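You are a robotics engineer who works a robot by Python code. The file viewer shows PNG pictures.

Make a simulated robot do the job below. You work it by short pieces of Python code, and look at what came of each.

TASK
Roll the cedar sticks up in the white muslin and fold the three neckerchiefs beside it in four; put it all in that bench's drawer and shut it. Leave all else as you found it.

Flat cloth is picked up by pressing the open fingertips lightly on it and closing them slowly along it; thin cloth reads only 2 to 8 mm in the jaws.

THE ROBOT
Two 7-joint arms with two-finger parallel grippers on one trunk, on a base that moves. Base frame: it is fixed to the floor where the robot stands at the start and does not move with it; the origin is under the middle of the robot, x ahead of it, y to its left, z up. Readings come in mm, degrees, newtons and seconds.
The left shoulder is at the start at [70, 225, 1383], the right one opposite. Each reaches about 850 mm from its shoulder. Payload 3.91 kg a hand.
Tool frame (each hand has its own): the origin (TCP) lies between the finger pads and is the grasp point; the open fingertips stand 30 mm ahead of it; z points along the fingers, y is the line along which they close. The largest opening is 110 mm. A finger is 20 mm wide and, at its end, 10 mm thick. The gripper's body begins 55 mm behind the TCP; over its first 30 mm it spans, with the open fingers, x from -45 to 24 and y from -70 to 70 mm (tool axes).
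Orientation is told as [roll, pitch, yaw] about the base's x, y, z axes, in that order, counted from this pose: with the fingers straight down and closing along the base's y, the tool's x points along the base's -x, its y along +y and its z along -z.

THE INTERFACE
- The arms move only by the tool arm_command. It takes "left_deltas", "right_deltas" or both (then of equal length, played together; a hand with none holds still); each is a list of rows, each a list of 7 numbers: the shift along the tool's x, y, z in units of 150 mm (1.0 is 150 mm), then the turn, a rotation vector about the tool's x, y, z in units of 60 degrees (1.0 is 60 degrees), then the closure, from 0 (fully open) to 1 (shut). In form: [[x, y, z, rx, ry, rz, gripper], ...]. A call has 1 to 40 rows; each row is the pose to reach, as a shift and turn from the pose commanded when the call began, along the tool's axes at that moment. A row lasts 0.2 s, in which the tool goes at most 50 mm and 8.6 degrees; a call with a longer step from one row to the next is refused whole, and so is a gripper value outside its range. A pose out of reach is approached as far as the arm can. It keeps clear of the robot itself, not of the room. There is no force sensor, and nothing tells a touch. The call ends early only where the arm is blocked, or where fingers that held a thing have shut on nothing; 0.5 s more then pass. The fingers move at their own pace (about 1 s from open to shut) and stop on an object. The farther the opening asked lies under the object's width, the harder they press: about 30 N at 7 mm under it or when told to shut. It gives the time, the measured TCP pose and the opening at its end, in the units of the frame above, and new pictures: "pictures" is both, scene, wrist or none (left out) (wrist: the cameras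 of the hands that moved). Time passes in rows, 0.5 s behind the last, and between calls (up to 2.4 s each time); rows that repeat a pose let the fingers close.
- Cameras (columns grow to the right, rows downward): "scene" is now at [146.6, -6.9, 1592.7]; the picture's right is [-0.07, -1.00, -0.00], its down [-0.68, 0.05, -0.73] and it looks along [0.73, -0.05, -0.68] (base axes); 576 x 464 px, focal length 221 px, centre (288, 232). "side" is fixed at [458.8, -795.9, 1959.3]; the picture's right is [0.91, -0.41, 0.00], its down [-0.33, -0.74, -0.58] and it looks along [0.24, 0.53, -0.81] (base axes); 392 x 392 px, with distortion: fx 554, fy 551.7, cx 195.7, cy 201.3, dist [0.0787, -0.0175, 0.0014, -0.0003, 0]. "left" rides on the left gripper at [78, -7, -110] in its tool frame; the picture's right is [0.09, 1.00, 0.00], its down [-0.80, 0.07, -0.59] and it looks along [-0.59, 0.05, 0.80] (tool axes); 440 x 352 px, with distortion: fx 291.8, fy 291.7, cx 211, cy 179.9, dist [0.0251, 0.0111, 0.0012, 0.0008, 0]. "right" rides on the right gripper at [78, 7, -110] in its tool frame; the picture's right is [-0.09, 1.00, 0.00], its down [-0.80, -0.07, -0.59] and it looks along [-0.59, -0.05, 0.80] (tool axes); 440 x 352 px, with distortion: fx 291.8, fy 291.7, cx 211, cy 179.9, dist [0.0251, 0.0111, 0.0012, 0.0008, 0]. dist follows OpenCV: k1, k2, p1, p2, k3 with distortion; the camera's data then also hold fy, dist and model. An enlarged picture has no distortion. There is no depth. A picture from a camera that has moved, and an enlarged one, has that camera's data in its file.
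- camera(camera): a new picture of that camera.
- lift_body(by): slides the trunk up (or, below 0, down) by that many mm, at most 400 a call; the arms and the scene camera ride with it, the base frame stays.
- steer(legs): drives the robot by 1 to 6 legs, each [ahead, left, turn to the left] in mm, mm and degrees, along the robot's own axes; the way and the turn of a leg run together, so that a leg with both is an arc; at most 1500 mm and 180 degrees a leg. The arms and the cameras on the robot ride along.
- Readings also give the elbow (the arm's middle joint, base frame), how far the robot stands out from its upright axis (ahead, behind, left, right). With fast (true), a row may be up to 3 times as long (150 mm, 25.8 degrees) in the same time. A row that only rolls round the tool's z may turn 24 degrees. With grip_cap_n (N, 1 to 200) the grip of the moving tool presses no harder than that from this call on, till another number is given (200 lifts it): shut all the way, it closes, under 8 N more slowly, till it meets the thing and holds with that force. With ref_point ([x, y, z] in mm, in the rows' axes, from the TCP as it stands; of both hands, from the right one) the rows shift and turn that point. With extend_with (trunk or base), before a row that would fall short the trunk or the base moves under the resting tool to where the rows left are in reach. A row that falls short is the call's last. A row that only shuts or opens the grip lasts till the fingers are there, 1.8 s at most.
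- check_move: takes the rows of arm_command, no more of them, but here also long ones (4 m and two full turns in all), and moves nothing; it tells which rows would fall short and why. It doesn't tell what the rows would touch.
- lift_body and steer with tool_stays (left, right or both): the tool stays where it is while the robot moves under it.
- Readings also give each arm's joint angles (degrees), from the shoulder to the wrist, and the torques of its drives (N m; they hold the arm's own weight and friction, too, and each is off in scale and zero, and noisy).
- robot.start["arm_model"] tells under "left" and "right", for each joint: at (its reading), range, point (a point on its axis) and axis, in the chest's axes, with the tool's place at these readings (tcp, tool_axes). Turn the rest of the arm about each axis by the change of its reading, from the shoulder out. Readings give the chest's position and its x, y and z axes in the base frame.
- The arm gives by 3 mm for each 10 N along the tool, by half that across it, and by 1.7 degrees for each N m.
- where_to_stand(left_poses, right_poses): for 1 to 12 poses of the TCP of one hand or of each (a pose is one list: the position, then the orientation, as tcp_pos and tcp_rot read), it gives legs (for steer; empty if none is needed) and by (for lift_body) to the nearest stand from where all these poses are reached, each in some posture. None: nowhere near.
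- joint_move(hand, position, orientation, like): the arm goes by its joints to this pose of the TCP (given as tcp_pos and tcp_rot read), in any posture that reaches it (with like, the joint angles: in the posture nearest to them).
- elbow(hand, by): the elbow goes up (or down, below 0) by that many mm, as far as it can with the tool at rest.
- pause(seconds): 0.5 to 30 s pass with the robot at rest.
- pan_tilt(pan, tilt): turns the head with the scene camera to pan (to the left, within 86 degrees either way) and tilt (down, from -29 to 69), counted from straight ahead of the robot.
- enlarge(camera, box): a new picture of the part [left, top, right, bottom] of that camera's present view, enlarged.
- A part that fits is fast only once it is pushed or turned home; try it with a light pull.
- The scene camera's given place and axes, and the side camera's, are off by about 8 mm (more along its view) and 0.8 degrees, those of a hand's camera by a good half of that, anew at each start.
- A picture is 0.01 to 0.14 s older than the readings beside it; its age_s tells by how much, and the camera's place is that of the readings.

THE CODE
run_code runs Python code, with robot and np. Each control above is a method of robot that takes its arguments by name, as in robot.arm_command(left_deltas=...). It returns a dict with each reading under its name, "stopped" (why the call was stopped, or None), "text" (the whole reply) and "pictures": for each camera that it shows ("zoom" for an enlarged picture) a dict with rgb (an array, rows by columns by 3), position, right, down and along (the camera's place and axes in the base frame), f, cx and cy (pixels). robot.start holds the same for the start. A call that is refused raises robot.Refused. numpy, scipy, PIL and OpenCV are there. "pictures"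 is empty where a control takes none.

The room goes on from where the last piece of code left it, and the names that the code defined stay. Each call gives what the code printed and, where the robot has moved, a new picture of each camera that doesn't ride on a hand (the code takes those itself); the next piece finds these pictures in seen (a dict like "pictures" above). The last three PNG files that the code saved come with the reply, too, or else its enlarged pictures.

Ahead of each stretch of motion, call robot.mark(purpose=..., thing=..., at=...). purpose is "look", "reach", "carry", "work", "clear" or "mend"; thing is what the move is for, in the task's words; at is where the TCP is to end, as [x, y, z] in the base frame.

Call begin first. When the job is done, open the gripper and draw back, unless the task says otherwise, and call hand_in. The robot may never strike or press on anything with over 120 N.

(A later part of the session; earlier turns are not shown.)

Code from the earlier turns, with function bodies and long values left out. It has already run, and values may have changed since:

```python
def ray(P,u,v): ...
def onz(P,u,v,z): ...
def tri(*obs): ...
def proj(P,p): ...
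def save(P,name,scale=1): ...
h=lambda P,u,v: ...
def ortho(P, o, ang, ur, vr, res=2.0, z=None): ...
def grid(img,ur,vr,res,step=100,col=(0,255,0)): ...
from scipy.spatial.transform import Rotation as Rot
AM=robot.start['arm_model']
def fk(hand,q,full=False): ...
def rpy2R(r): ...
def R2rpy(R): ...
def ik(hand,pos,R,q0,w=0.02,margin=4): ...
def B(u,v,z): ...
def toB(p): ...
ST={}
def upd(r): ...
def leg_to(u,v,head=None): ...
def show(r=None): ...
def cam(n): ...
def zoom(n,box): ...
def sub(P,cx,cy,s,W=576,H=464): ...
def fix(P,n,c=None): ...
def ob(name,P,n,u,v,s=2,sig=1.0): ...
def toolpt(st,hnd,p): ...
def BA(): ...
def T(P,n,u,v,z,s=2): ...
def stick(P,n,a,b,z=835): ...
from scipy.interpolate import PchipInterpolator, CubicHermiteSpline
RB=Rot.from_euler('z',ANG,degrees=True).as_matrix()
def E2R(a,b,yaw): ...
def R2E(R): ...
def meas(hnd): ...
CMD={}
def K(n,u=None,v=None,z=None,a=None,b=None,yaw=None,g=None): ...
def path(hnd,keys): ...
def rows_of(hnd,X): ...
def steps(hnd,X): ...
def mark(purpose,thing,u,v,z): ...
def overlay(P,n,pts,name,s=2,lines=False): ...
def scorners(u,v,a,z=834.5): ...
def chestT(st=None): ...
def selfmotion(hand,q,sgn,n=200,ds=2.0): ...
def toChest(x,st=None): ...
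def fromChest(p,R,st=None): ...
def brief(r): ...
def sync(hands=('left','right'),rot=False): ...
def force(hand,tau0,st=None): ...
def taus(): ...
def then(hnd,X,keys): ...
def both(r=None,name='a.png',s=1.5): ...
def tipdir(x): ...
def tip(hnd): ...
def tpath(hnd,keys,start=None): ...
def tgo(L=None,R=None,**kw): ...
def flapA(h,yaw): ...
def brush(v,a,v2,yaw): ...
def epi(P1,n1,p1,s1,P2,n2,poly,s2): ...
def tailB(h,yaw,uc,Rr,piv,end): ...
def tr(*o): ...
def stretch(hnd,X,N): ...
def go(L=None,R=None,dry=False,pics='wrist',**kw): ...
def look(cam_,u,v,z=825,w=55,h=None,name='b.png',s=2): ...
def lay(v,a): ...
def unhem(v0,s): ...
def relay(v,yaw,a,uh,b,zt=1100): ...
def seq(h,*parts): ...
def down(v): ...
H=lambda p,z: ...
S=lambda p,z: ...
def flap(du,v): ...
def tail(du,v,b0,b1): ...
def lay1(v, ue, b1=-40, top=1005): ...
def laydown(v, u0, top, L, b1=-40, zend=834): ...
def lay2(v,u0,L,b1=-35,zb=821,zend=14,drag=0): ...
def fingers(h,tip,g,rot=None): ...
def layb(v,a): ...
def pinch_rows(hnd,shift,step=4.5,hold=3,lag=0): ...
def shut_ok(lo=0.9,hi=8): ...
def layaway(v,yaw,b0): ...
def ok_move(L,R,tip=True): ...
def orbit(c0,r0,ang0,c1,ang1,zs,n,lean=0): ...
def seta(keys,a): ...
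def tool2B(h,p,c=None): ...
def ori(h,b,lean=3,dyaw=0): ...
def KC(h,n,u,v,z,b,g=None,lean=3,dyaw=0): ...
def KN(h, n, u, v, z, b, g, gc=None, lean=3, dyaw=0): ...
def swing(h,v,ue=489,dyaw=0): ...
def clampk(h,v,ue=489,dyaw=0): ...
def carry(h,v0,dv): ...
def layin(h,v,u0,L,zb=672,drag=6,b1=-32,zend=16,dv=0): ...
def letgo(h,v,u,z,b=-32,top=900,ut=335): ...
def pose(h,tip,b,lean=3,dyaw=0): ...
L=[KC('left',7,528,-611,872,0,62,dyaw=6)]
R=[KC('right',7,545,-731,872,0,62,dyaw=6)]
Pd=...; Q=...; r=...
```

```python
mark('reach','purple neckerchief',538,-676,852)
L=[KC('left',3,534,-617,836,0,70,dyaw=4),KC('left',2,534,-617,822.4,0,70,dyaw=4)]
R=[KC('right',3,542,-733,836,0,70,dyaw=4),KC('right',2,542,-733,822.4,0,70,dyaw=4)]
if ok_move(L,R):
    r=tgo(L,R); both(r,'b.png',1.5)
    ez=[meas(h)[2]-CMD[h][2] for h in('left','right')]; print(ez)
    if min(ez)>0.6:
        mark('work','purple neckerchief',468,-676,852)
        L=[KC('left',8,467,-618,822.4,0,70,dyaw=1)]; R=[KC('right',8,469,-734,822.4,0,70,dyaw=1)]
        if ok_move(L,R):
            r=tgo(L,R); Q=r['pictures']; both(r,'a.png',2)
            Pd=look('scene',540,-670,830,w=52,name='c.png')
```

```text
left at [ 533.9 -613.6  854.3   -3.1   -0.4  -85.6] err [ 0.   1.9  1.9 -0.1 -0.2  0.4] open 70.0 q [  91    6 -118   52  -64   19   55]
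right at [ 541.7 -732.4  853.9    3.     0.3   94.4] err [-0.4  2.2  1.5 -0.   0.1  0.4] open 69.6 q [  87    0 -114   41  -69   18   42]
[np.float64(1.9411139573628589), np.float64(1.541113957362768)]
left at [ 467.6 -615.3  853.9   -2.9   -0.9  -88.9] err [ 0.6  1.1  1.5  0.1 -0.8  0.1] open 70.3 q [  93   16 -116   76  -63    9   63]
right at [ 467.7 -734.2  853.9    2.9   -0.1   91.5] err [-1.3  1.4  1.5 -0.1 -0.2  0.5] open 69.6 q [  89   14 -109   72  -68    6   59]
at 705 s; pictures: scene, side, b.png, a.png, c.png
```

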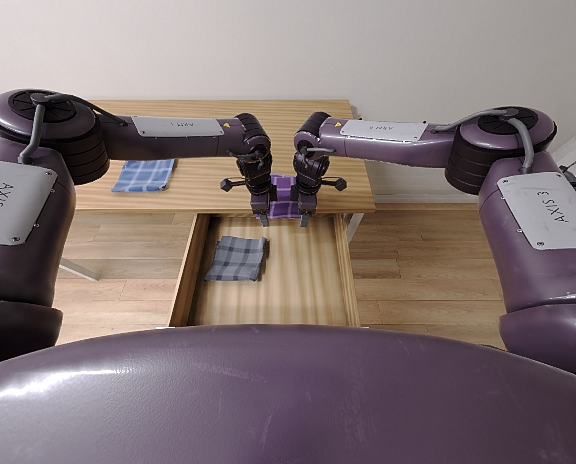

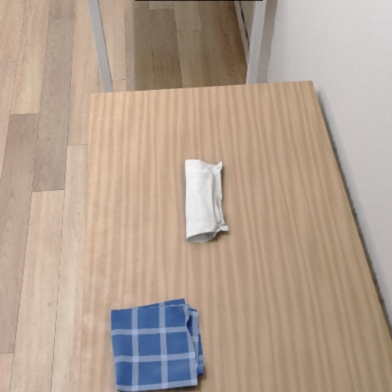

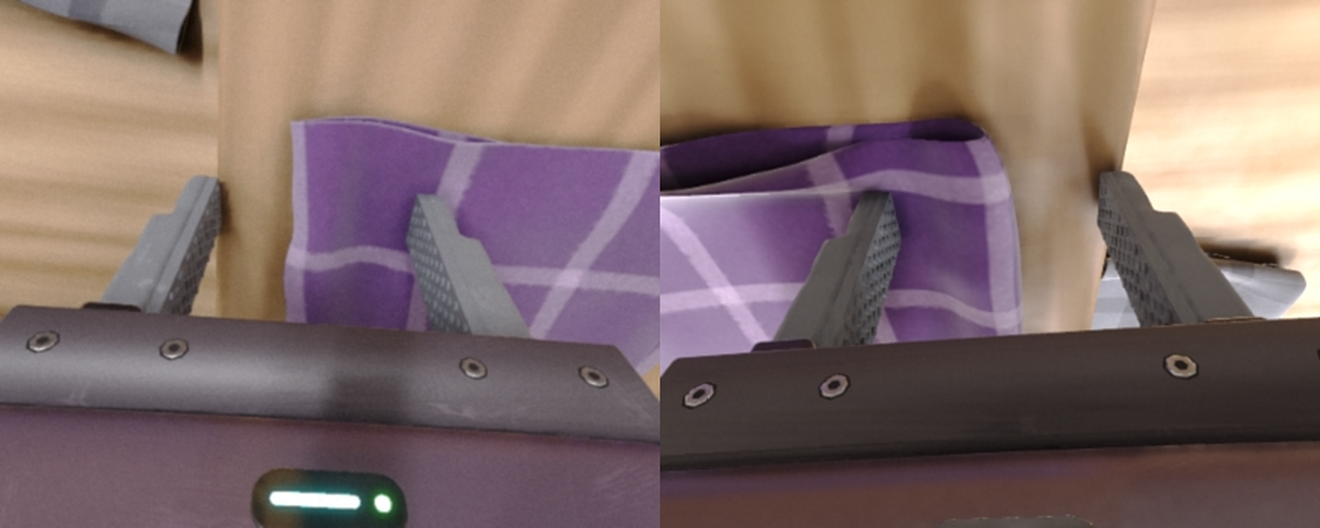

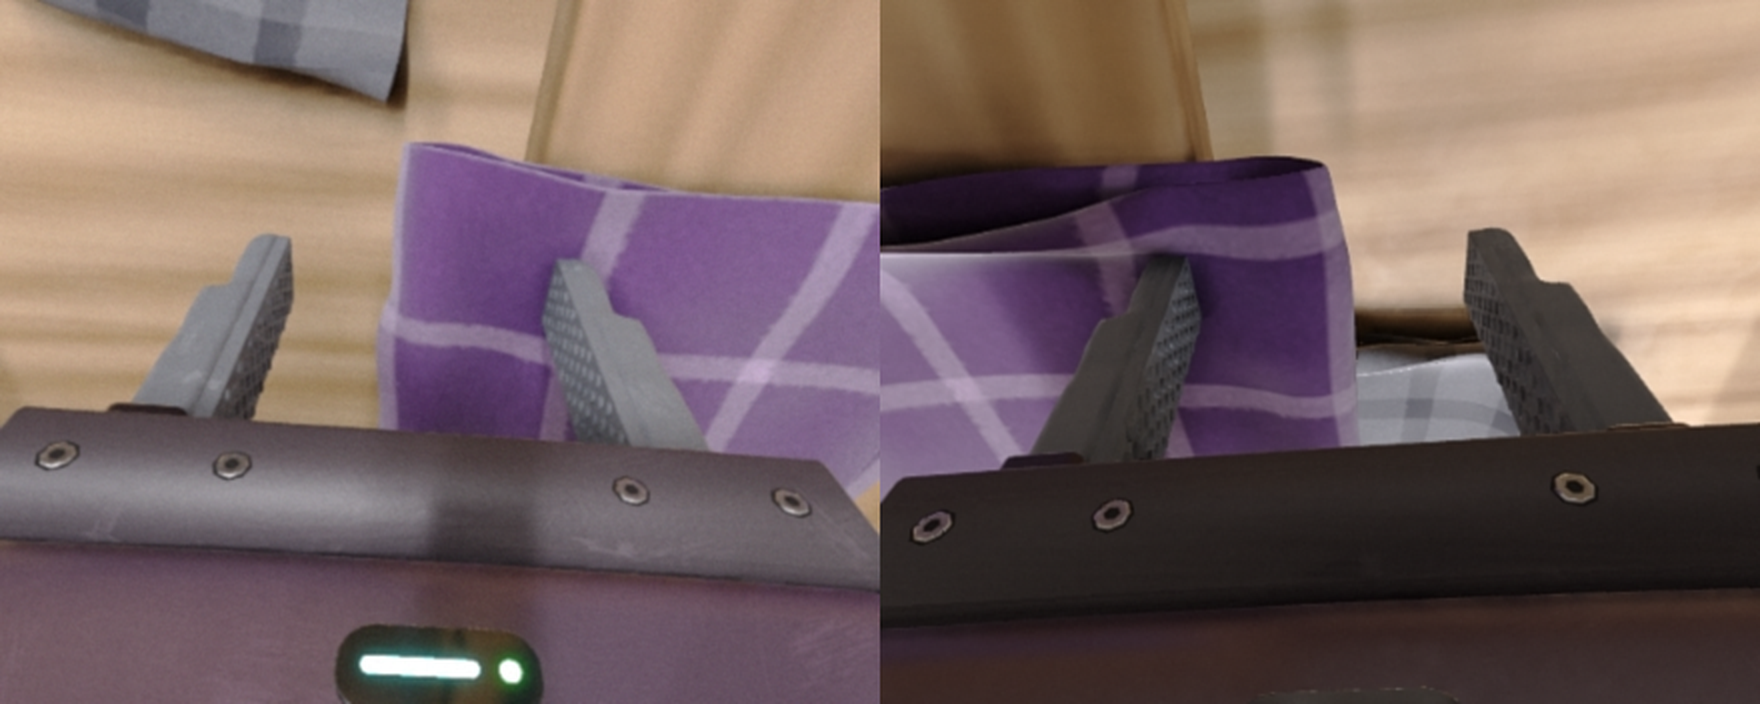

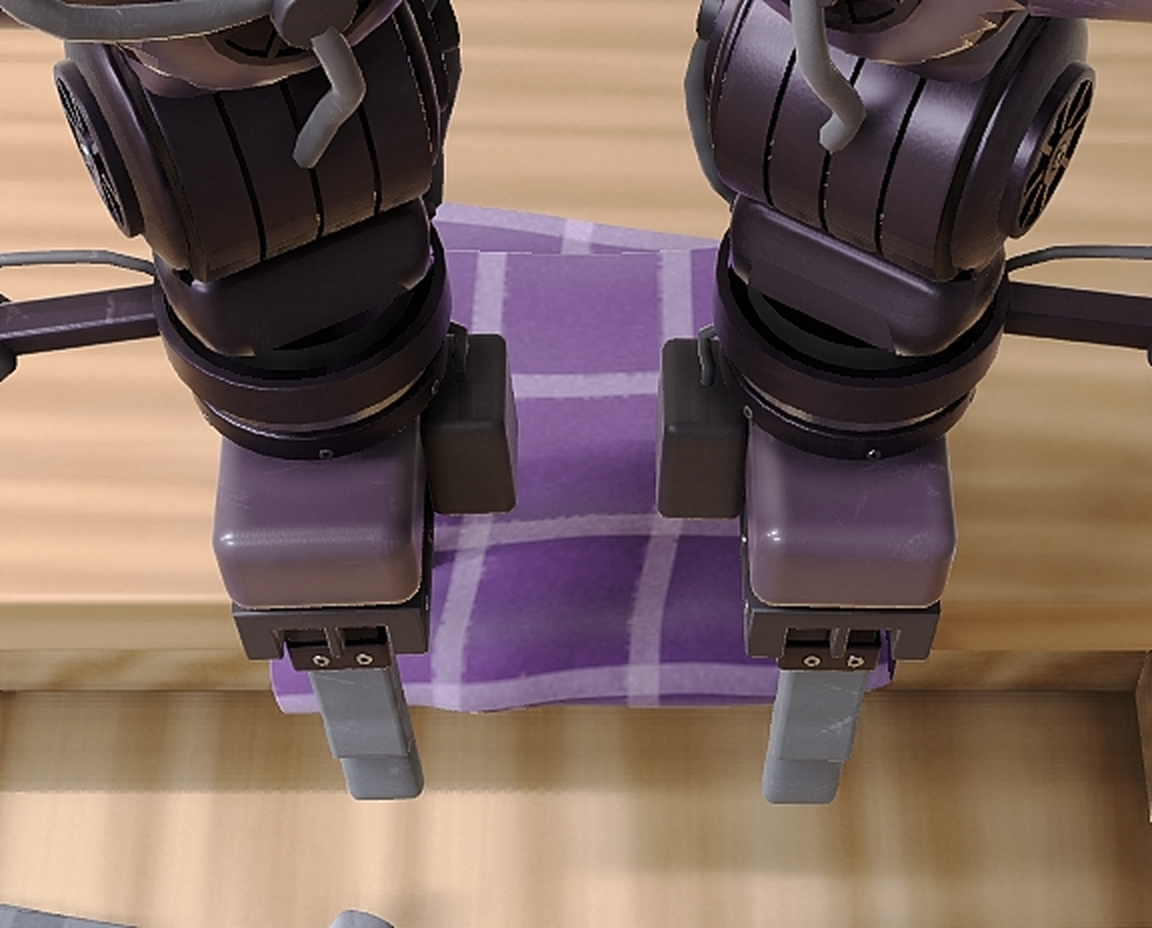

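```python
print(tr((Q['left'],'left',408,146,2),(Pd,'scene',282,712,2)),tr((Q['right'],'right',1324-880,166,2),(Pd,'scene',893,680,2)))
def KF(h,n,u,v,z,b,g,gc=None,lean=3,dyaw=0):
    # (u,z): inner tip of the far (upper) finger
    c=np.array([np.cos(np.radians(b)),-np.sin(np.radians(b))])*g/2
    return KC(h,n,u-c[0],v,z-c[1],b,g if gc is None else gc,lean,dyaw)
def pivot(h,v,up,ue=498):
    ks=[KF(h,1,up,v,824.5,-3,70,dyaw=1)]+[KF(h,1,up,v,825.5,b,g,dyaw=1) for b,g in [(-9,69),(-17,68),(-25,66),(-33,64),(-41,62),(-49,59),(-56,55),(-61,50),(-63,44)]]
    ks+=[KF(h,1,up,v,825.5,-63,38,dyaw=1),KF(h,1,up-1,v,825.5,-63,32,dyaw=1),KF(h,1,ue+2,v,826,-63,26,dyaw=1),KF(h,1,ue,v,826.5,-63,20,dyaw=1),KF(h,1,ue-2,v,827,-63,14,dyaw=1),KF(h,1,ue-5,v,826,-63,6,gc=0,dyaw=1),KF(h,2,ue-5,v,826,-63,6,gc=0,dyaw=1)]
    return ks
L=pivot('left',-618,502.5); R=pivot('right',-734,503.5,499)
XL=tpath('left',L); XR=tpath('right',R)
for x in XL:
    Rm=E2R(*x[3:6]); t=x[:3]+30*Rm[:,2]; c=Rm[:,1]; print(np.round((t-c*x[6]/2)[[0,2]],1),np.round((t+c*x[6]/2)[[0,2]],1),x[6])
mark('work','purple neckerchief',465,-676,837)
if ok_move(XL,XR,tip=False):
    r=go(XL,XR); shut_ok(1.5,12); Q={h:cam(h) for h in('left','right')}; both({'pictures':Q},'a.png',2)
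    Pd=look('scene',540,-670,830,w=60,name='c.png')
```

```text
(array([ 460.5, -583.1,  815. ]), array([1.6, 1.6])) (array([ 467.8, -761.7,  822.3]), array([0.1, 0.1]))
[432.6 820.8] [502.5 824.5] 70.0
[434.4 814.7] [502.5 825.5] 69.0
[437.5 805.6] [502.5 825.5] 68.0
[442.7 797.6] [502.5 825.5] 66.0
[448.8 790.6] [502.5 825.5] 64.0
[455.7 784.8] [502.5 825.5] 62.0
[463.8 781. ] [502.5 825.5] 59.0
[471.7 779.9] [502.5 825.5] 55.0
[478.3 781.8] [502.5 825.5] 50.0
[482.5 786.3] [502.5 825.5] 44.0
[485.2 791.6] [502.5 825.5] 38.0
[487. 797.] [501.5 825.5] 32.0
[488.2 802.8] [500. 826.] 26.0
[488.9 808.7] [498.  826.5] 20.0
[489.6 814.5] [496. 827.] 14.0
[491.6 823.3] [491.6 823.3] 0.0
[491.6 823.3] [491.6 823.3] 0.0
[491.6 823.3] [491.6 823.3] 0.0
left at [ 464.2 -615.6  836.3   -4.1  -62.8  -93.1] err [-0.7  1.3 -0.6  0.5  0.1  0.6] open 10.2 q [  91   15 -141  103  -13  -70   62]
right at [ 464.4 -734.7  838.6    8.8  -63.2   98.4] err [-1.6  1.3  1.7  0.3 -0.4  0.4] open 4.0 q [  90   14 -140  102  -12  -71   59]
jaws [10.2, 4.0]
at 709 s; pictures: scene, side, a.png, c.png
```

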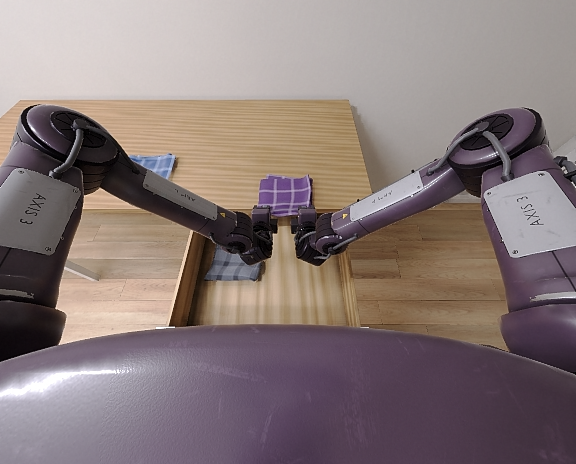

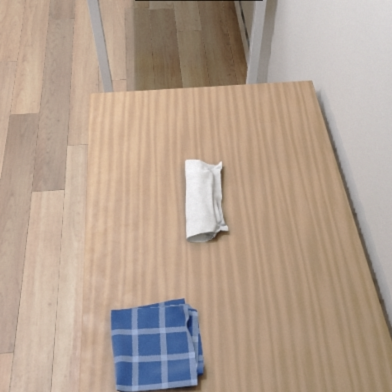

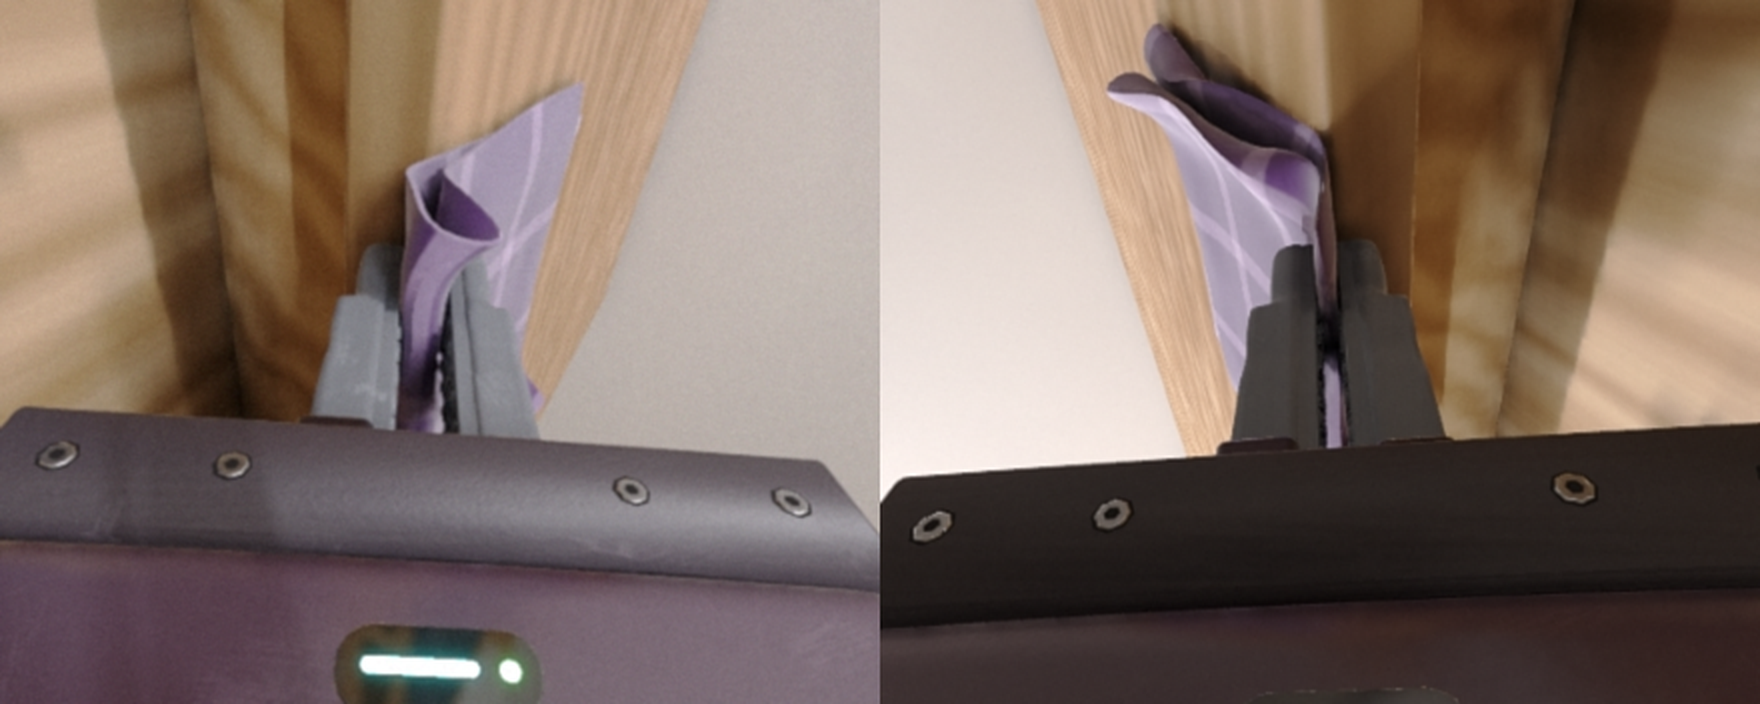

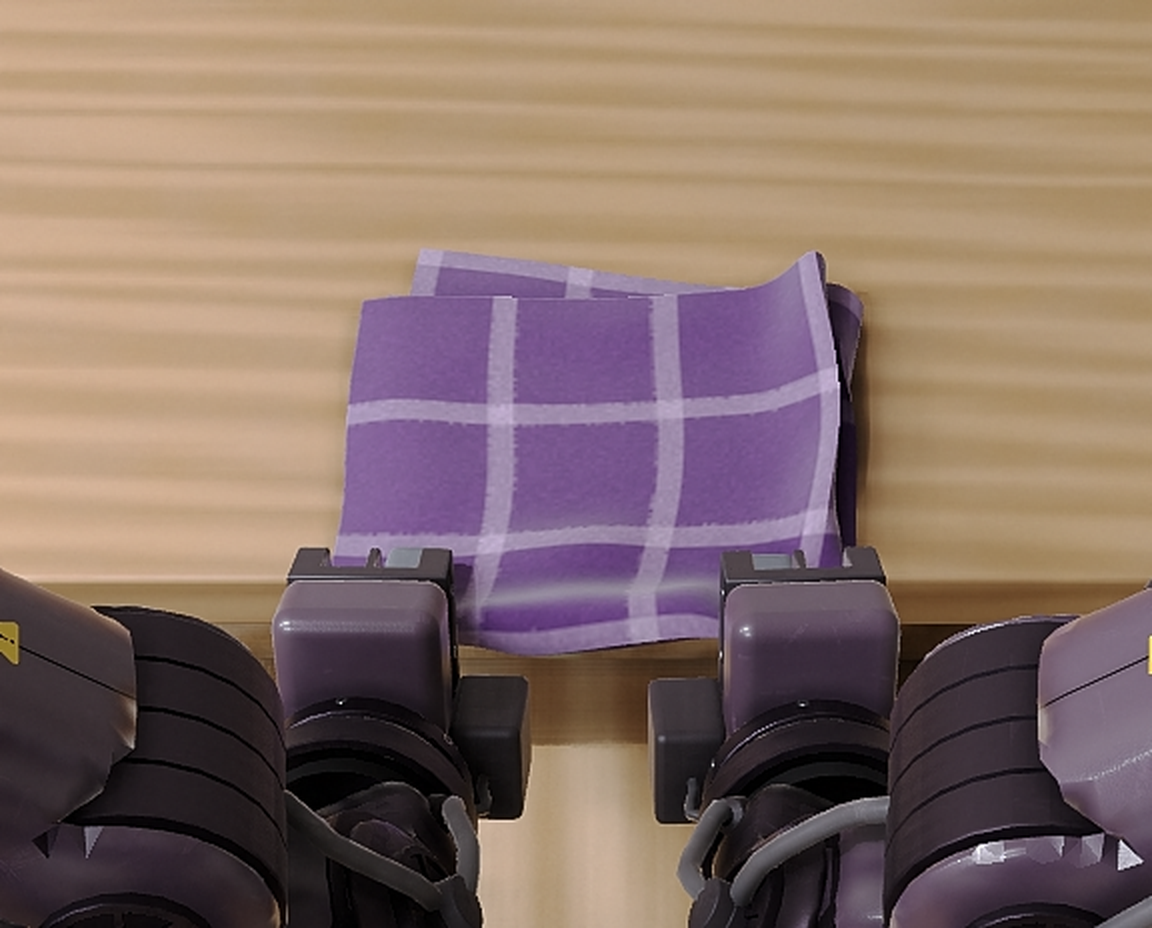

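```python
save(zoom('left',[170,60,290,220]),'a.png',2)
```

```text
at 709 s; pictures: a.png
```

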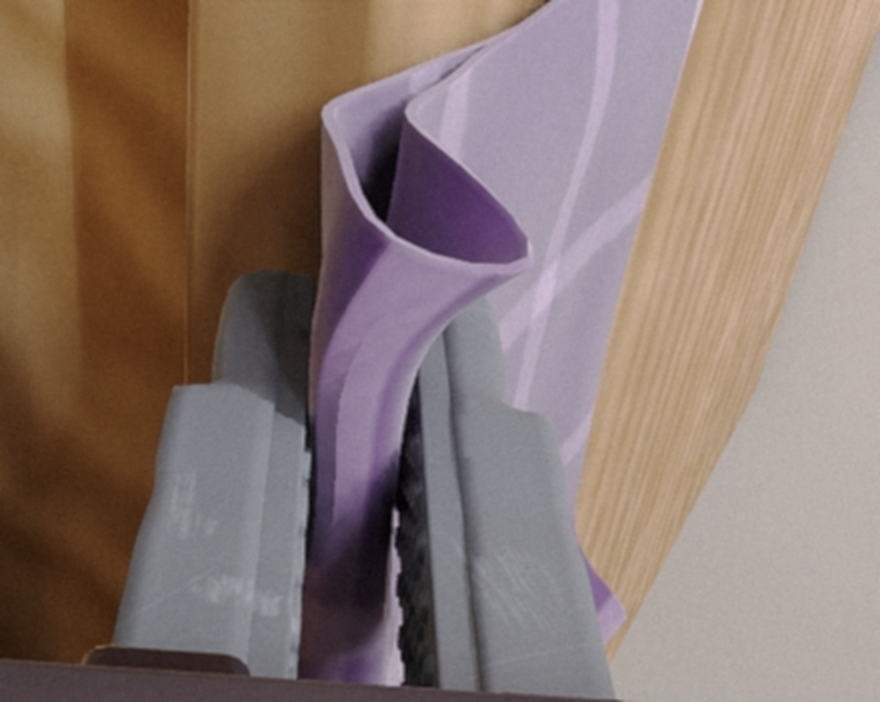

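```python
print(AM['left']['range'])
mark('mend','purple neckerchief',465,-618,840)
L=[KN('left',3,490,-619,819,-66,26,dyaw=1),KN('left',3,490,-620,818,-78,28,dyaw=1)]
if ok_move(L,None):
    r=tgo(L,None); save(zoom('left',[130,50,320,220]),'a.png',2)
```

```text
[[-66.0, 170.0], [-23.0, 147.0], [-147.0, 147.0], [2.0, 144.0], [-84.0, 84.0], [-115.0, 115.0], [-172.0, 172.0]]
6 rows {'left': (np.float64(3.4), np.float64(5.4))}
left hand would fall short: row 5, 6 (row 5: joint 3 at its end (1 is at the shoulder); short by 4.0 mm and 5.0 degrees; another posture of the arm reaches the last pose; with extend_with the robot looks for a place from which the rows are in reach)
at 709 s; pictures: scene, side
```

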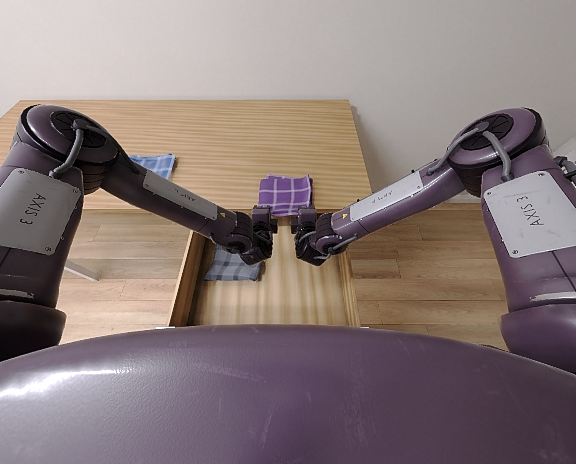

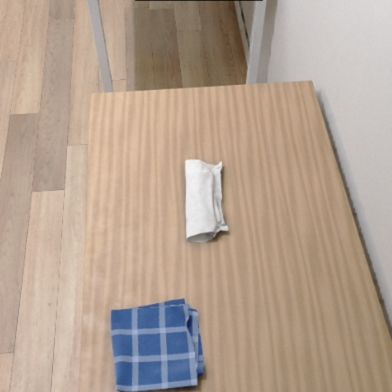

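```python
L=[KN('left',4,488,-620,817,-66,28,dyaw=1)]
if ok_move(L,None):
    r=tgo(L,None); save(zoom('left',[130,50,320,220]),'a.png',2)
```

```text
left at [ 465.5 -616.9  840.8   -4.6  -65.7  -93.6] err [-0.8  2.  -1.2  0.5  0.2  0.6] open 28.4 q [  91   13 -143  103  -11  -73   63]
at 710 s; pictures: scene, side, a.png
```

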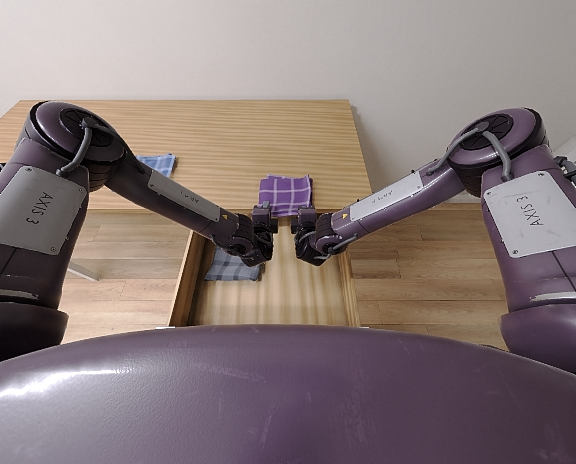

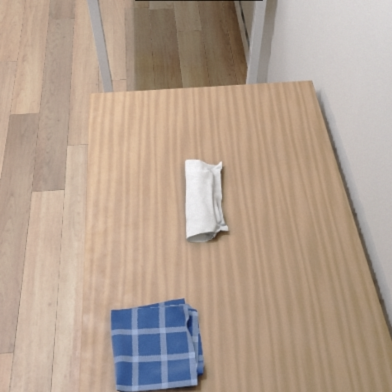

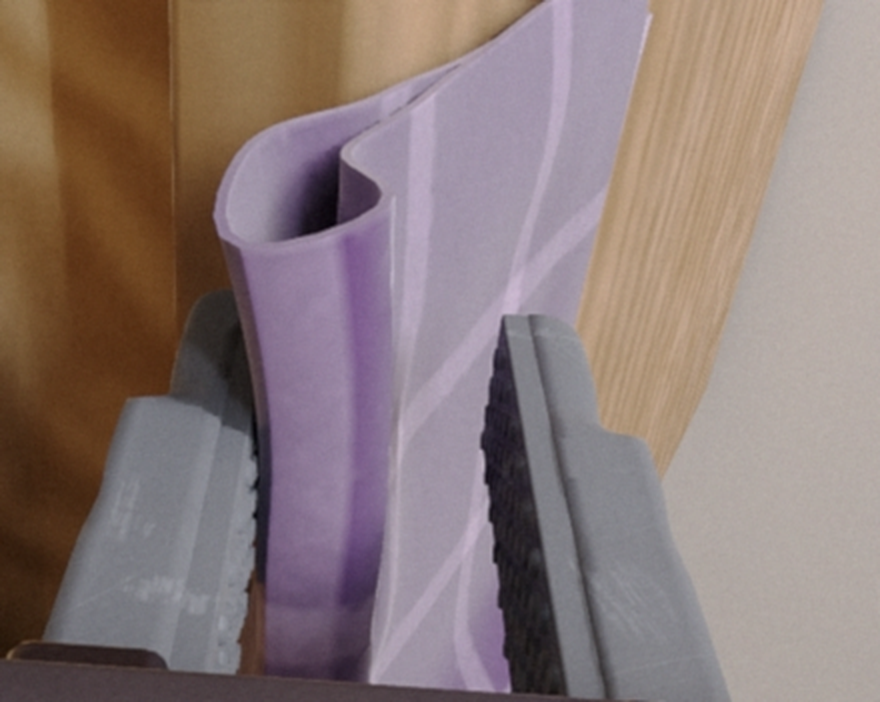

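```python
Zl=zoom('left',[130,50,320,220])
def onu(P,n,px,py,u,s=2):
    a=T(P,n,px,py,800,s); b=T(P,n,px,py,840,s); return a+(b-a)*(u-a[0])/(b[0]-a[0])
def onv(P,n,px,py,v,s=2):
    a=T(P,n,px,py,800,s); b=T(P,n,px,py,840,s); return a+(b-a)*(v-a[1])/(b[1]-a[1])
for p in [(215,215),(245,245),(390,205),(345,155),(290,125)]: print(p,onv(Zl,'left',*p,-583))
for p in [(268,670),(372,670),(268,450),(392,450)]: print(p,onu(Zl,'left',*p,470))
Pd=look('scene',520,-670,830,w=42,name='c.png')
save(zoom('right',[150,60,300,220]),'b.png',2)
```

```text
(215, 215) [ 453.3 -583.   826.8]
(245, 245) [ 449.5 -583.   832.1]
(390, 205) [ 465.2 -583.   839. ]
(345, 155) [ 473.9 -583.   830.1]
(290, 125) [ 477.8 -583.   821.7]
(268, 670) [ 470.  -655.6  826.3]
(372, 670) [ 470.  -648.1  841.4]
(268, 450) [ 470.  -619.3  824.8]
(392, 450) [ 470.  -613.6  840.5]
at 710 s; pictures: c.png, b.png
```

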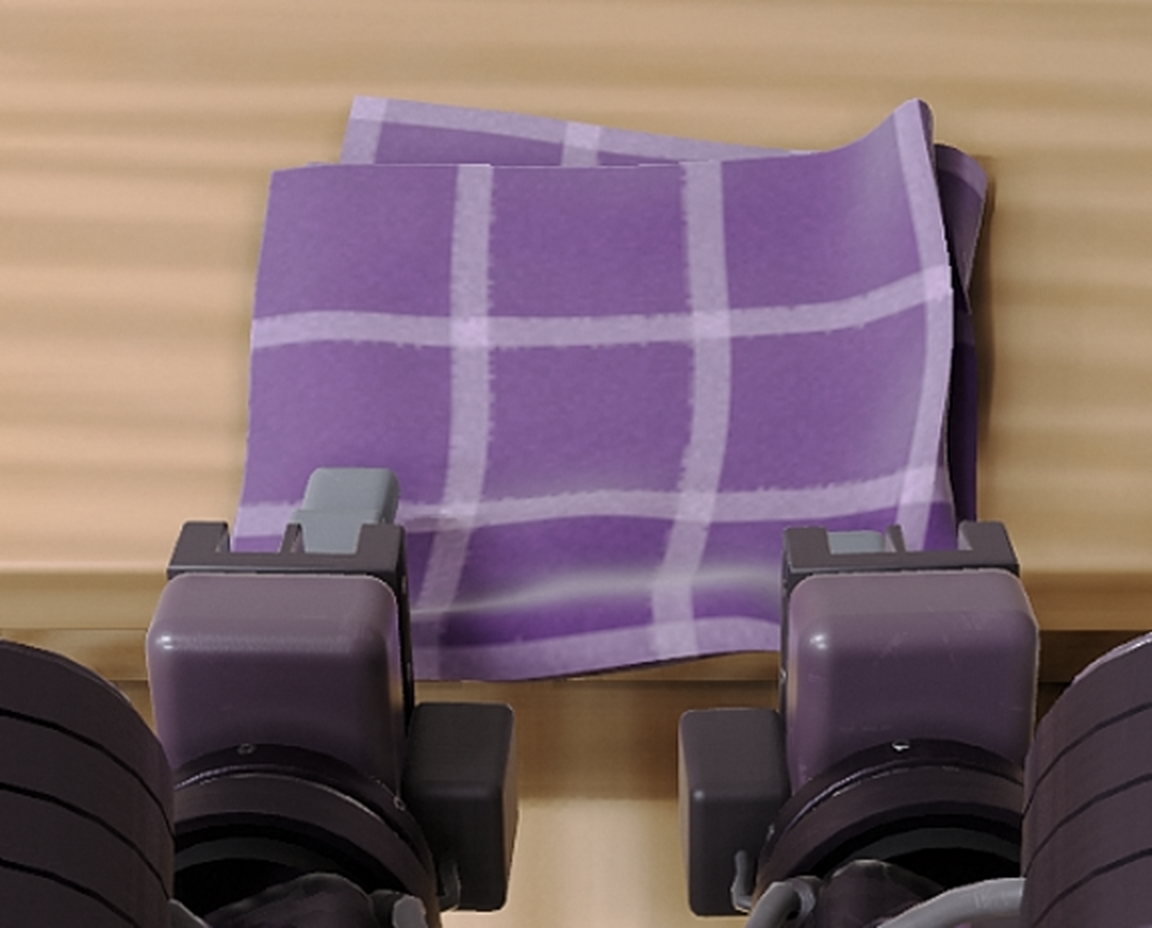

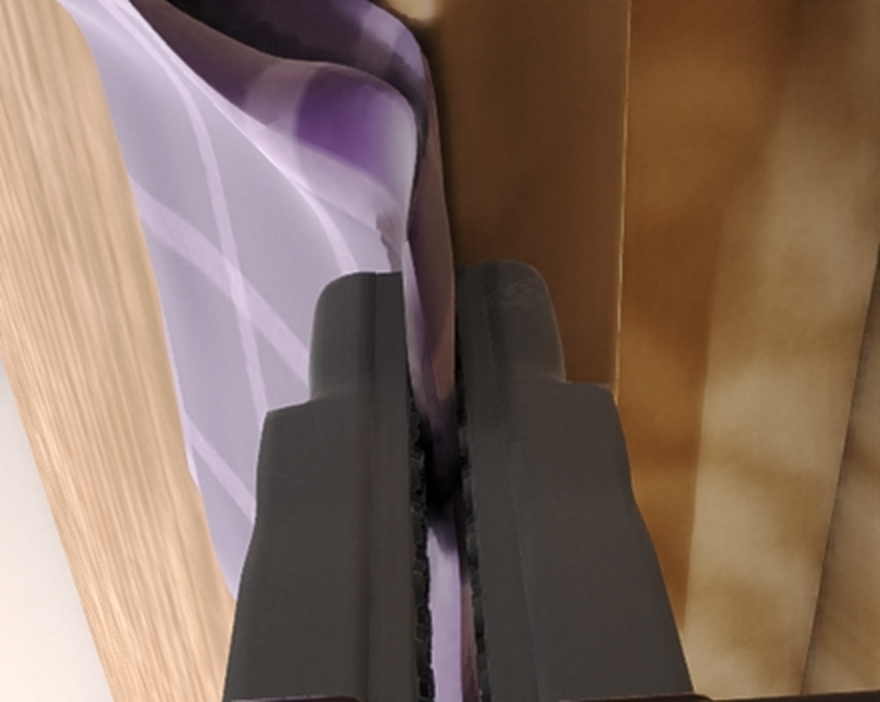

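```python
for p in [(272,171),(353,97)]: print(T(Pd,'scene',*p,824))
L=[KN('left',3,463,-622,827,-66,24,dyaw=1),KN('left',2,461,-622,828,-66,13,dyaw=1),KN('left',6,492,-622,817,-66,13,dyaw=1)]
if ok_move(L,None):
    r=tgo(L,None); save(zoom('left',[130,50,320,220]),'a.png',2)
```

```text
[ 624.5 -583.9  824. ]
[ 651.9 -603.6  824. ]
left at [ 463.7 -619.6  834.9   -4.9  -65.7  -93.9] err [-3.5  1.3 -0.2  0.2  0.2  0.4] open 13.5 q [  90   13 -144  102  -10  -73   62]
at 713 s; pictures: scene, side, a.png
```

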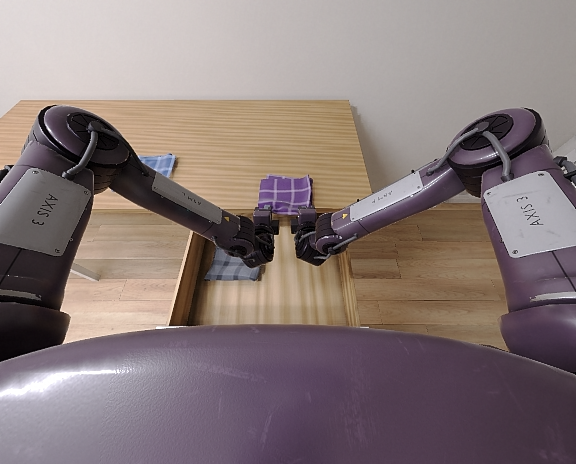

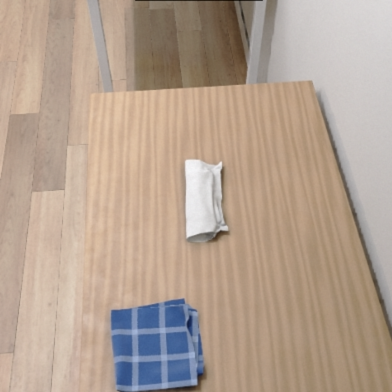

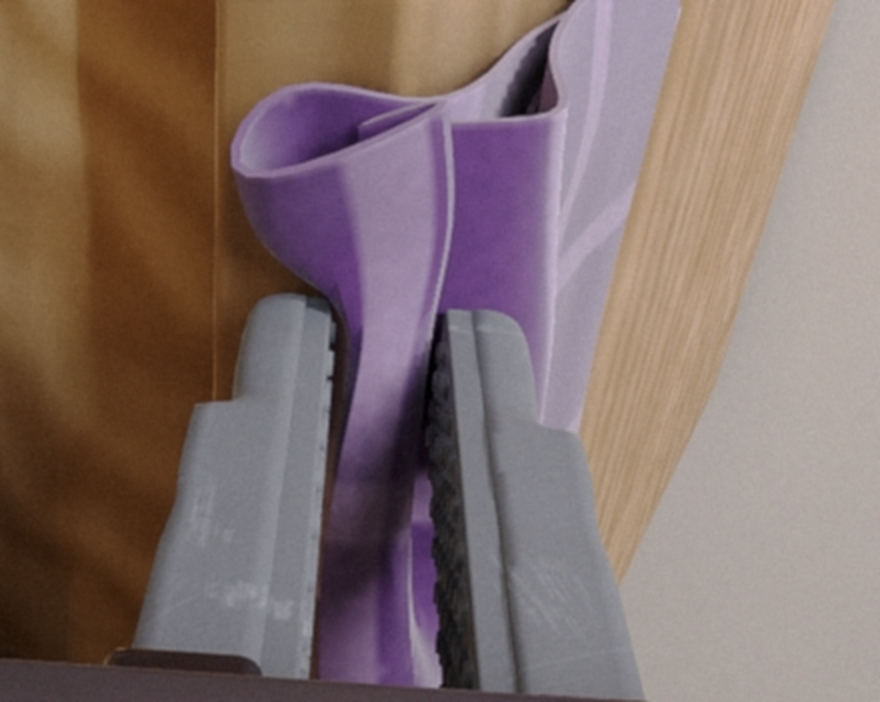

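```python
def KN2(h,n,p,b,g,dyaw,gc=None,lean=0):
    # p: inner tip of the lower finger, any yaw
    e=ori(h,b,lean,dyaw); Rm=E2R(*e); c=Rm[:,1]*(1 if h=='left' else -1)
    t=np.array(p,float)+c*g/2
    return K(n,t[0],t[1],t[2],e[0],e[1],e[2],g if gc is None else gc)
def dense(h,keys):
    """keys: (n, lower-tip xyz, b, g, dyaw, lean); interpolated in these terms, one key a row"""
    t=np.cumsum([k[0] for k in keys]); X=np.array([list(k[1])+list(k[2:]) for k in keys],float)
    d=PchipInterpolator(t,X).derivative()(t); d[0]=0; d[-1]=0
    Y=CubicHermiteSpline(t,X,d)(np.arange(1,int(t[-1])+1)); out=[]; prev=CMD[h][3:6].copy()
    for y in Y:
        k=KN2(h,1,y[:3],y[3],y[4],y[5],lean=y[6]); e=np.array(k[1][3:6]); e=prev+(e-prev+180)%360-180; k[1][3:6]=list(e); prev=e; out.append(k)
    return out
keysL=[(0,(492,-622,817),-66,13,1,3),(5,(452,-622,825),-66,13,1,3),(2,(450,-622,818),-66,34,1,3),(3,(420,-600,812),-64,50,-14,2),(6,(445,-545,782),-63,76,-58,0),(4,(473,-572,772),-63,84,-75,0)]
L=dense('left',keysL)
R=[KF('right',2,494,-734,826,-63,6,gc=0,dyaw=1),KF('right',3,486,-734,827,-63,6,gc=0,dyaw=1)]
print(ok_move(L,R))
L2=L+dense('left',[(0,(473,-572,772),-63,84,-75,0),(3,(484,-620,768),-63,84,-75,0),(8,(484,-622,821),-63,8,-75,0),(8,(482,-632,955),-45,8,-70,0),(8,(472,-685,820),-38,8,-68,0),(8,(340,-685,690),-35,8,-68,0)])
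print(ok_move(L2,[KC('right',20,490,-734,823,-63),KC('right',11,490,-734,823,-63),KC('right',8,482,-744,955,-32),KC('right',8,472,-797,820,-25),KC('right',8,340,-797,688,-27)]))
print(np.round([k[1] for k in L[-8:]],1))
```

```text
20 rows {'left': (np.float64(16.0), np.float64(7.8)), 'right': (np.float64(3.9), np.float64(0.0))}
left hand would fall short: row 9, 10, 11, 12, 13, 14, 15, 16, 17, 18, 19, 20 (row 9: joint 3 at its end (1 is at the shoulder); short by 15.0 mm and 5.0 degrees; another posture of the arm reaches the last pose; with extend_with the robot looks for a place from which the rows are in reach)

False
(sub-sampled from 55 )
40 rows {'left': (np.float64(61.8), np.float64(14.9)), 'right': (np.float64(62.8), np.float64(10.7))}
left hand would fall short: row 7, 8, 9, 10, 11, 12, 13, 14, 15, 16, 17, 18, 19, 20, 21, 22, 23, 24, 25, 26, 27, 28, 29, 30, 31, 32, 33, 34, 35, 36, 37 (row 7: joint 3 at its end (1 is at the shoulder); short by 15.0 mm and 5.0 degrees; another posture of the arm reaches the last pose; with extend_with the robot looks for a place from which the rows are in reach)

False
[[ 440.2 -575.1  826.3  -50.3  -45.3 -149.    64.6]
 [ 444.9 -566.6  822.3  -54.3  -39.2 -155.4   69. ]
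 [ 449.7 -561.   818.6  -57.1  -33.3 -160.4   72.9]
 [ 454.1 -559.6  815.9  -59.   -28.2 -164.2   76. ]
 [ 460.3 -565.2  813.7  -60.4  -23.3 -167.3   78.8]
 [ 468.2 -575.8  811.6  -61.4  -18.5 -170.2   81.3]
 [ 475.  -585.9  810.   -62.   -14.8 -172.3   83.3]
 [ 477.9 -590.4  809.4  -62.2  -13.3 -173.1   84. ]]
at 713 s; pictures: scene, side
```

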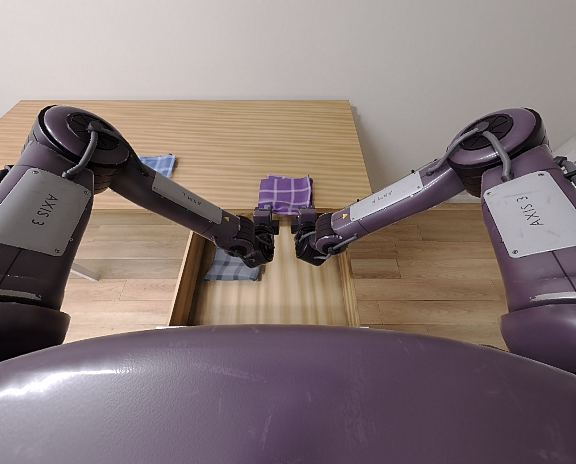

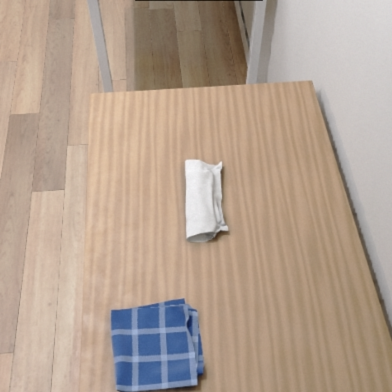

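```python
from scipy.optimize import least_squares
def chestT():
    return np.array(ST['chest position']),np.array(ST['chest axes']).T
def tgt(h,tip,e):
    Rm=RB@E2R(*e); p=B(*tip)-30*Rm[:,2]; c,A=chestT(); return A.T@(p-c),A.T@Rm
def ik(h,p,Rm,q0,fixj=None):
    lo,hi=np.array(AM[h]['range']).T
    def f(q):
        a,b=fk(h,q); r=np.r_[a-p,Rot.from_matrix(b.T@Rm).as_rotvec()*200]
        return np.r_[r,(q[fixj[0]]-fixj[1])*5] if fixj else np.r_[r,(q-q0)*1e-3]
    s=least_squares(f,np.clip(q0,lo+.1,hi-.1),bounds=(lo,hi)); return s.x,np.linalg.norm(s.fun[:6])
def elb(h,q):
    c,A=chestT(); return toB(c+A@fk(h,q,True)[2][3])
q0=np.array(ST['left_joint angles'])
print(q0,elb('left',q0),toB(ST['left_elbow']))
for name,tip,e in [('now',(492,-622,823),ori('left',-66,3,1)),('side63',(488,-630,805),ori('left',-63,0,-75)),('side45',(488,-630,815),ori('left',-45,0,-75)),('level',(490,-622,823),ori('left',-86,0,0)),('lay',(340,-685,690),ori('left',-35,0,-68))]:
    p,Rm=tgt('left',tip,e); print(name)
    q=q0.copy()
    for j3 in(-145,-135,-120,-105,-90,-75):
        q,err=ik('left',p,Rm,q,(2,j3)); print('  ',np.round(q),round(err,1),np.round(elb('left',q)))
```

```text
[  90.3   12.7 -143.6  101.7  -10.1  -73.1   62.3] [ 291.2 -405.1 1208.2] [ 292.2 -405.7 1208. ]
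now
   [  92.    8. -145.  100.  -23.  -71.   77.] 0.0 [ 295. -431. 1218.]
   [  76.   24. -135.   99.   33.  -70.   10.] 0.0 [ 263. -350. 1142.]
   [  61.   30. -120.   97.   48.  -63.  -18.] 0.0 [ 226. -327. 1083.]
   [  48.   32. -105.   97.   52.  -56.  -33.] 0.0 [ 189. -319. 1041.]
   [ 35.  31. -90.  97.  52. -50. -45.] 0.0 [ 150. -322. 1005.]
   [ 23.  28. -75.  97.  50. -43. -56.] 0.0 [ 108. -335.  974.]
side63
   [  83.   32. -145.   74.   32.   26.   -5.] 0.0 [ 253. -313. 1175.]
   [  80.   36. -135.   75.   22.   29.  -12.] 0.0 [ 240. -295. 1163.]
   [  73.   41. -120.   76.    8.   31.  -23.] 0.0 [ 221. -278. 1142.]
   [  65.   43. -105.   77.   -5.   31.  -33.] 0.0 [ 203. -270. 1119.]
   [ 57.  44. -90.  76. -17.  30. -42.] 0.0 [ 188. -268. 1095.]
   [ 48.  42. -75.  75. -29.  27. -51.] 0.0 [ 174. -273. 1070.]
side45
   [  97.   29. -145.   84.    7.   20.   -6.] 0.0 [ 263. -323. 1237.]
   [  92.   34. -135.   84.   -3.   20.  -13.] 0.0 [ 253. -304. 1218.]
   [  84.   39. -120.   84.  -15.   19.  -23.] 0.0 [ 238. -286. 1187.]
   [  75.   41. -105.   83.  -26.   17.  -31.] 0.0 [ 224. -277. 1156.]
   [ 66.  42. -90.  82. -36.  14. -39.] 0.0 [ 211. -275. 1125.]
   [ 56.  41. -75.  80. -45.   9. -46.] 0.0 [ 198. -280. 1094.]
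level
   [  77.   -3. -145.   83.  -58.  -93.  113.] 0.0 [ 284. -488. 1141.]
   [  70.   -2. -136.   76.  -84.  -99.  131.] 10.3 [ 272. -484. 1105.]
   [  64.    4. -122.   77.  -84. -108.  120.] 30.0 [ 261. -454. 1080.]
   [  57.    8. -109.   78.  -84. -115.  110.] 52.0 [ 244. -436. 1054.]
   [  52.   11.  -96.   82.  -84. -115.   99.] 75.6 [ 231. -422. 1039.]
   [  46.   13.  -83.   87.  -84. -115.   87.] 100.6 [ 213. -412. 1020.]
lay
   [  82.   21. -145.   96.    3.  -13.   -4.] 0.0 [ 276. -365. 1168.]
   [  76.   27. -135.   96.   -4.  -13.  -12.] 0.0 [ 258. -336. 1144.]
   [  66.   34. -120.   96.  -12.  -14.  -22.] 0.0 [ 228. -307. 1109.]
   [  55.   38. -105.   96.  -20.  -16.  -30.] 0.0 [ 197. -292. 1076.]
   [ 44.  39. -90.  95. -26. -18. -39.] 0.0 [ 166. -287. 1046.]
   [ 33.  38. -75.  94. -32. -21. -47.] 0.0 [ 134. -291. 1017.]
at 713 s; pictures: none, as the robot has not moved
```

```python
import io,contextlib
def chk(L,R=None):
    s=io.StringIO()
    with contextlib.redirect_stdout(s): tgo(L,R,dry=True)
    t=s.getvalue(); return 'OK' if 'every row is in reach' in t else t.split('\n')[-3 if t.endswith('\n\n') else -2][:230]
base=[(0,(492,-622,817),-66,13,1,3),(5,(452,-622,825),-66,13,1,3),(2,(450,-622,818),-64,34,1,3)]
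for b1,b2,b3 in [(-50,-45,-60),(-45,-40,-55),(-40,-35,-60),(-50,-50,-50),(-40,-30,-50),(-55,-55,-60)]:
    ks=base+[(3,(425,-600,815),b1,50,-8,2),(7,(440,-545,790),b2,76,-62,0),(4,(473,-572,770),b3,84,-75,0),(3,(484,-620,768),b3,84,-75,0),(5,(484,-622,821),b3,8,-75,0)]
    print(b1,b2,b3,chk(dense('left',ks)))
```

```text
-50 -45 -60 OK
-45 -40 -55 OK
-40 -35 -60 OK
-50 -50 -50 OK
-40 -30 -50 OK
-55 -55 -60 OK
at 713 s; pictures: scene, side
```

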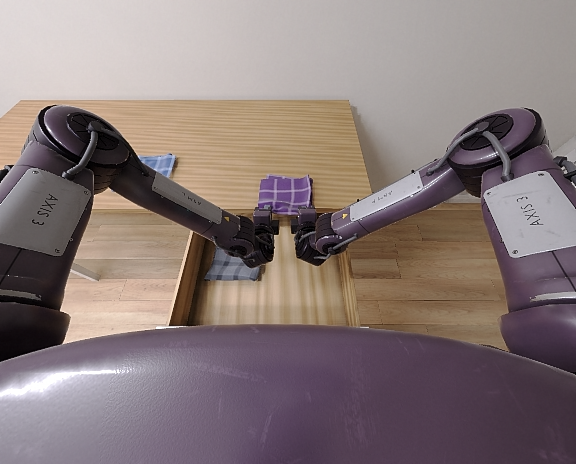

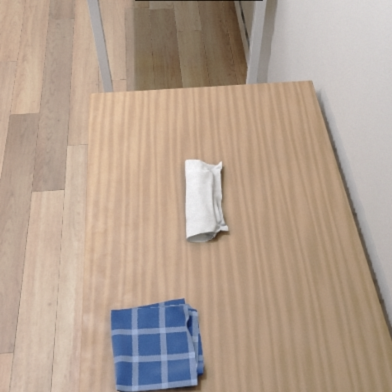

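```python
mark('mend','purple neckerchief',420,-600,850)
ks=base+[(3,(422,-604,815),-55,50,-6,2)]
L=dense('left',ks)
R=[KF('right',2,494,-734,826,-63,6,gc=0,dyaw=1),KF('right',3,487,-734,827,-63,6,gc=0,dyaw=1)]
if ok_move(L,R):
    r=tgo(L,R); Q=r['pictures']; both(r,'a.png',2)
    Pd=look('scene',520,-660,830,w=50,name='c.png')
```

```text
left at [ 411.9 -600.9  852.4  -11.8  -54.  -102.8] err [-0.   1.  -0.3  0.1  0.1  0.3] open 50.8 q [ 100   20 -146  117  -13  -65   62]
right at [ 457.2 -734.9  839.6    8.7  -63.    98.4] err [-1.7  1.1  1.7  0.2 -0.3  0.4] open 4.0 q [  90   15 -140  104  -12  -72   59]
at 716 s; pictures: scene, side, a.png, c.png
```

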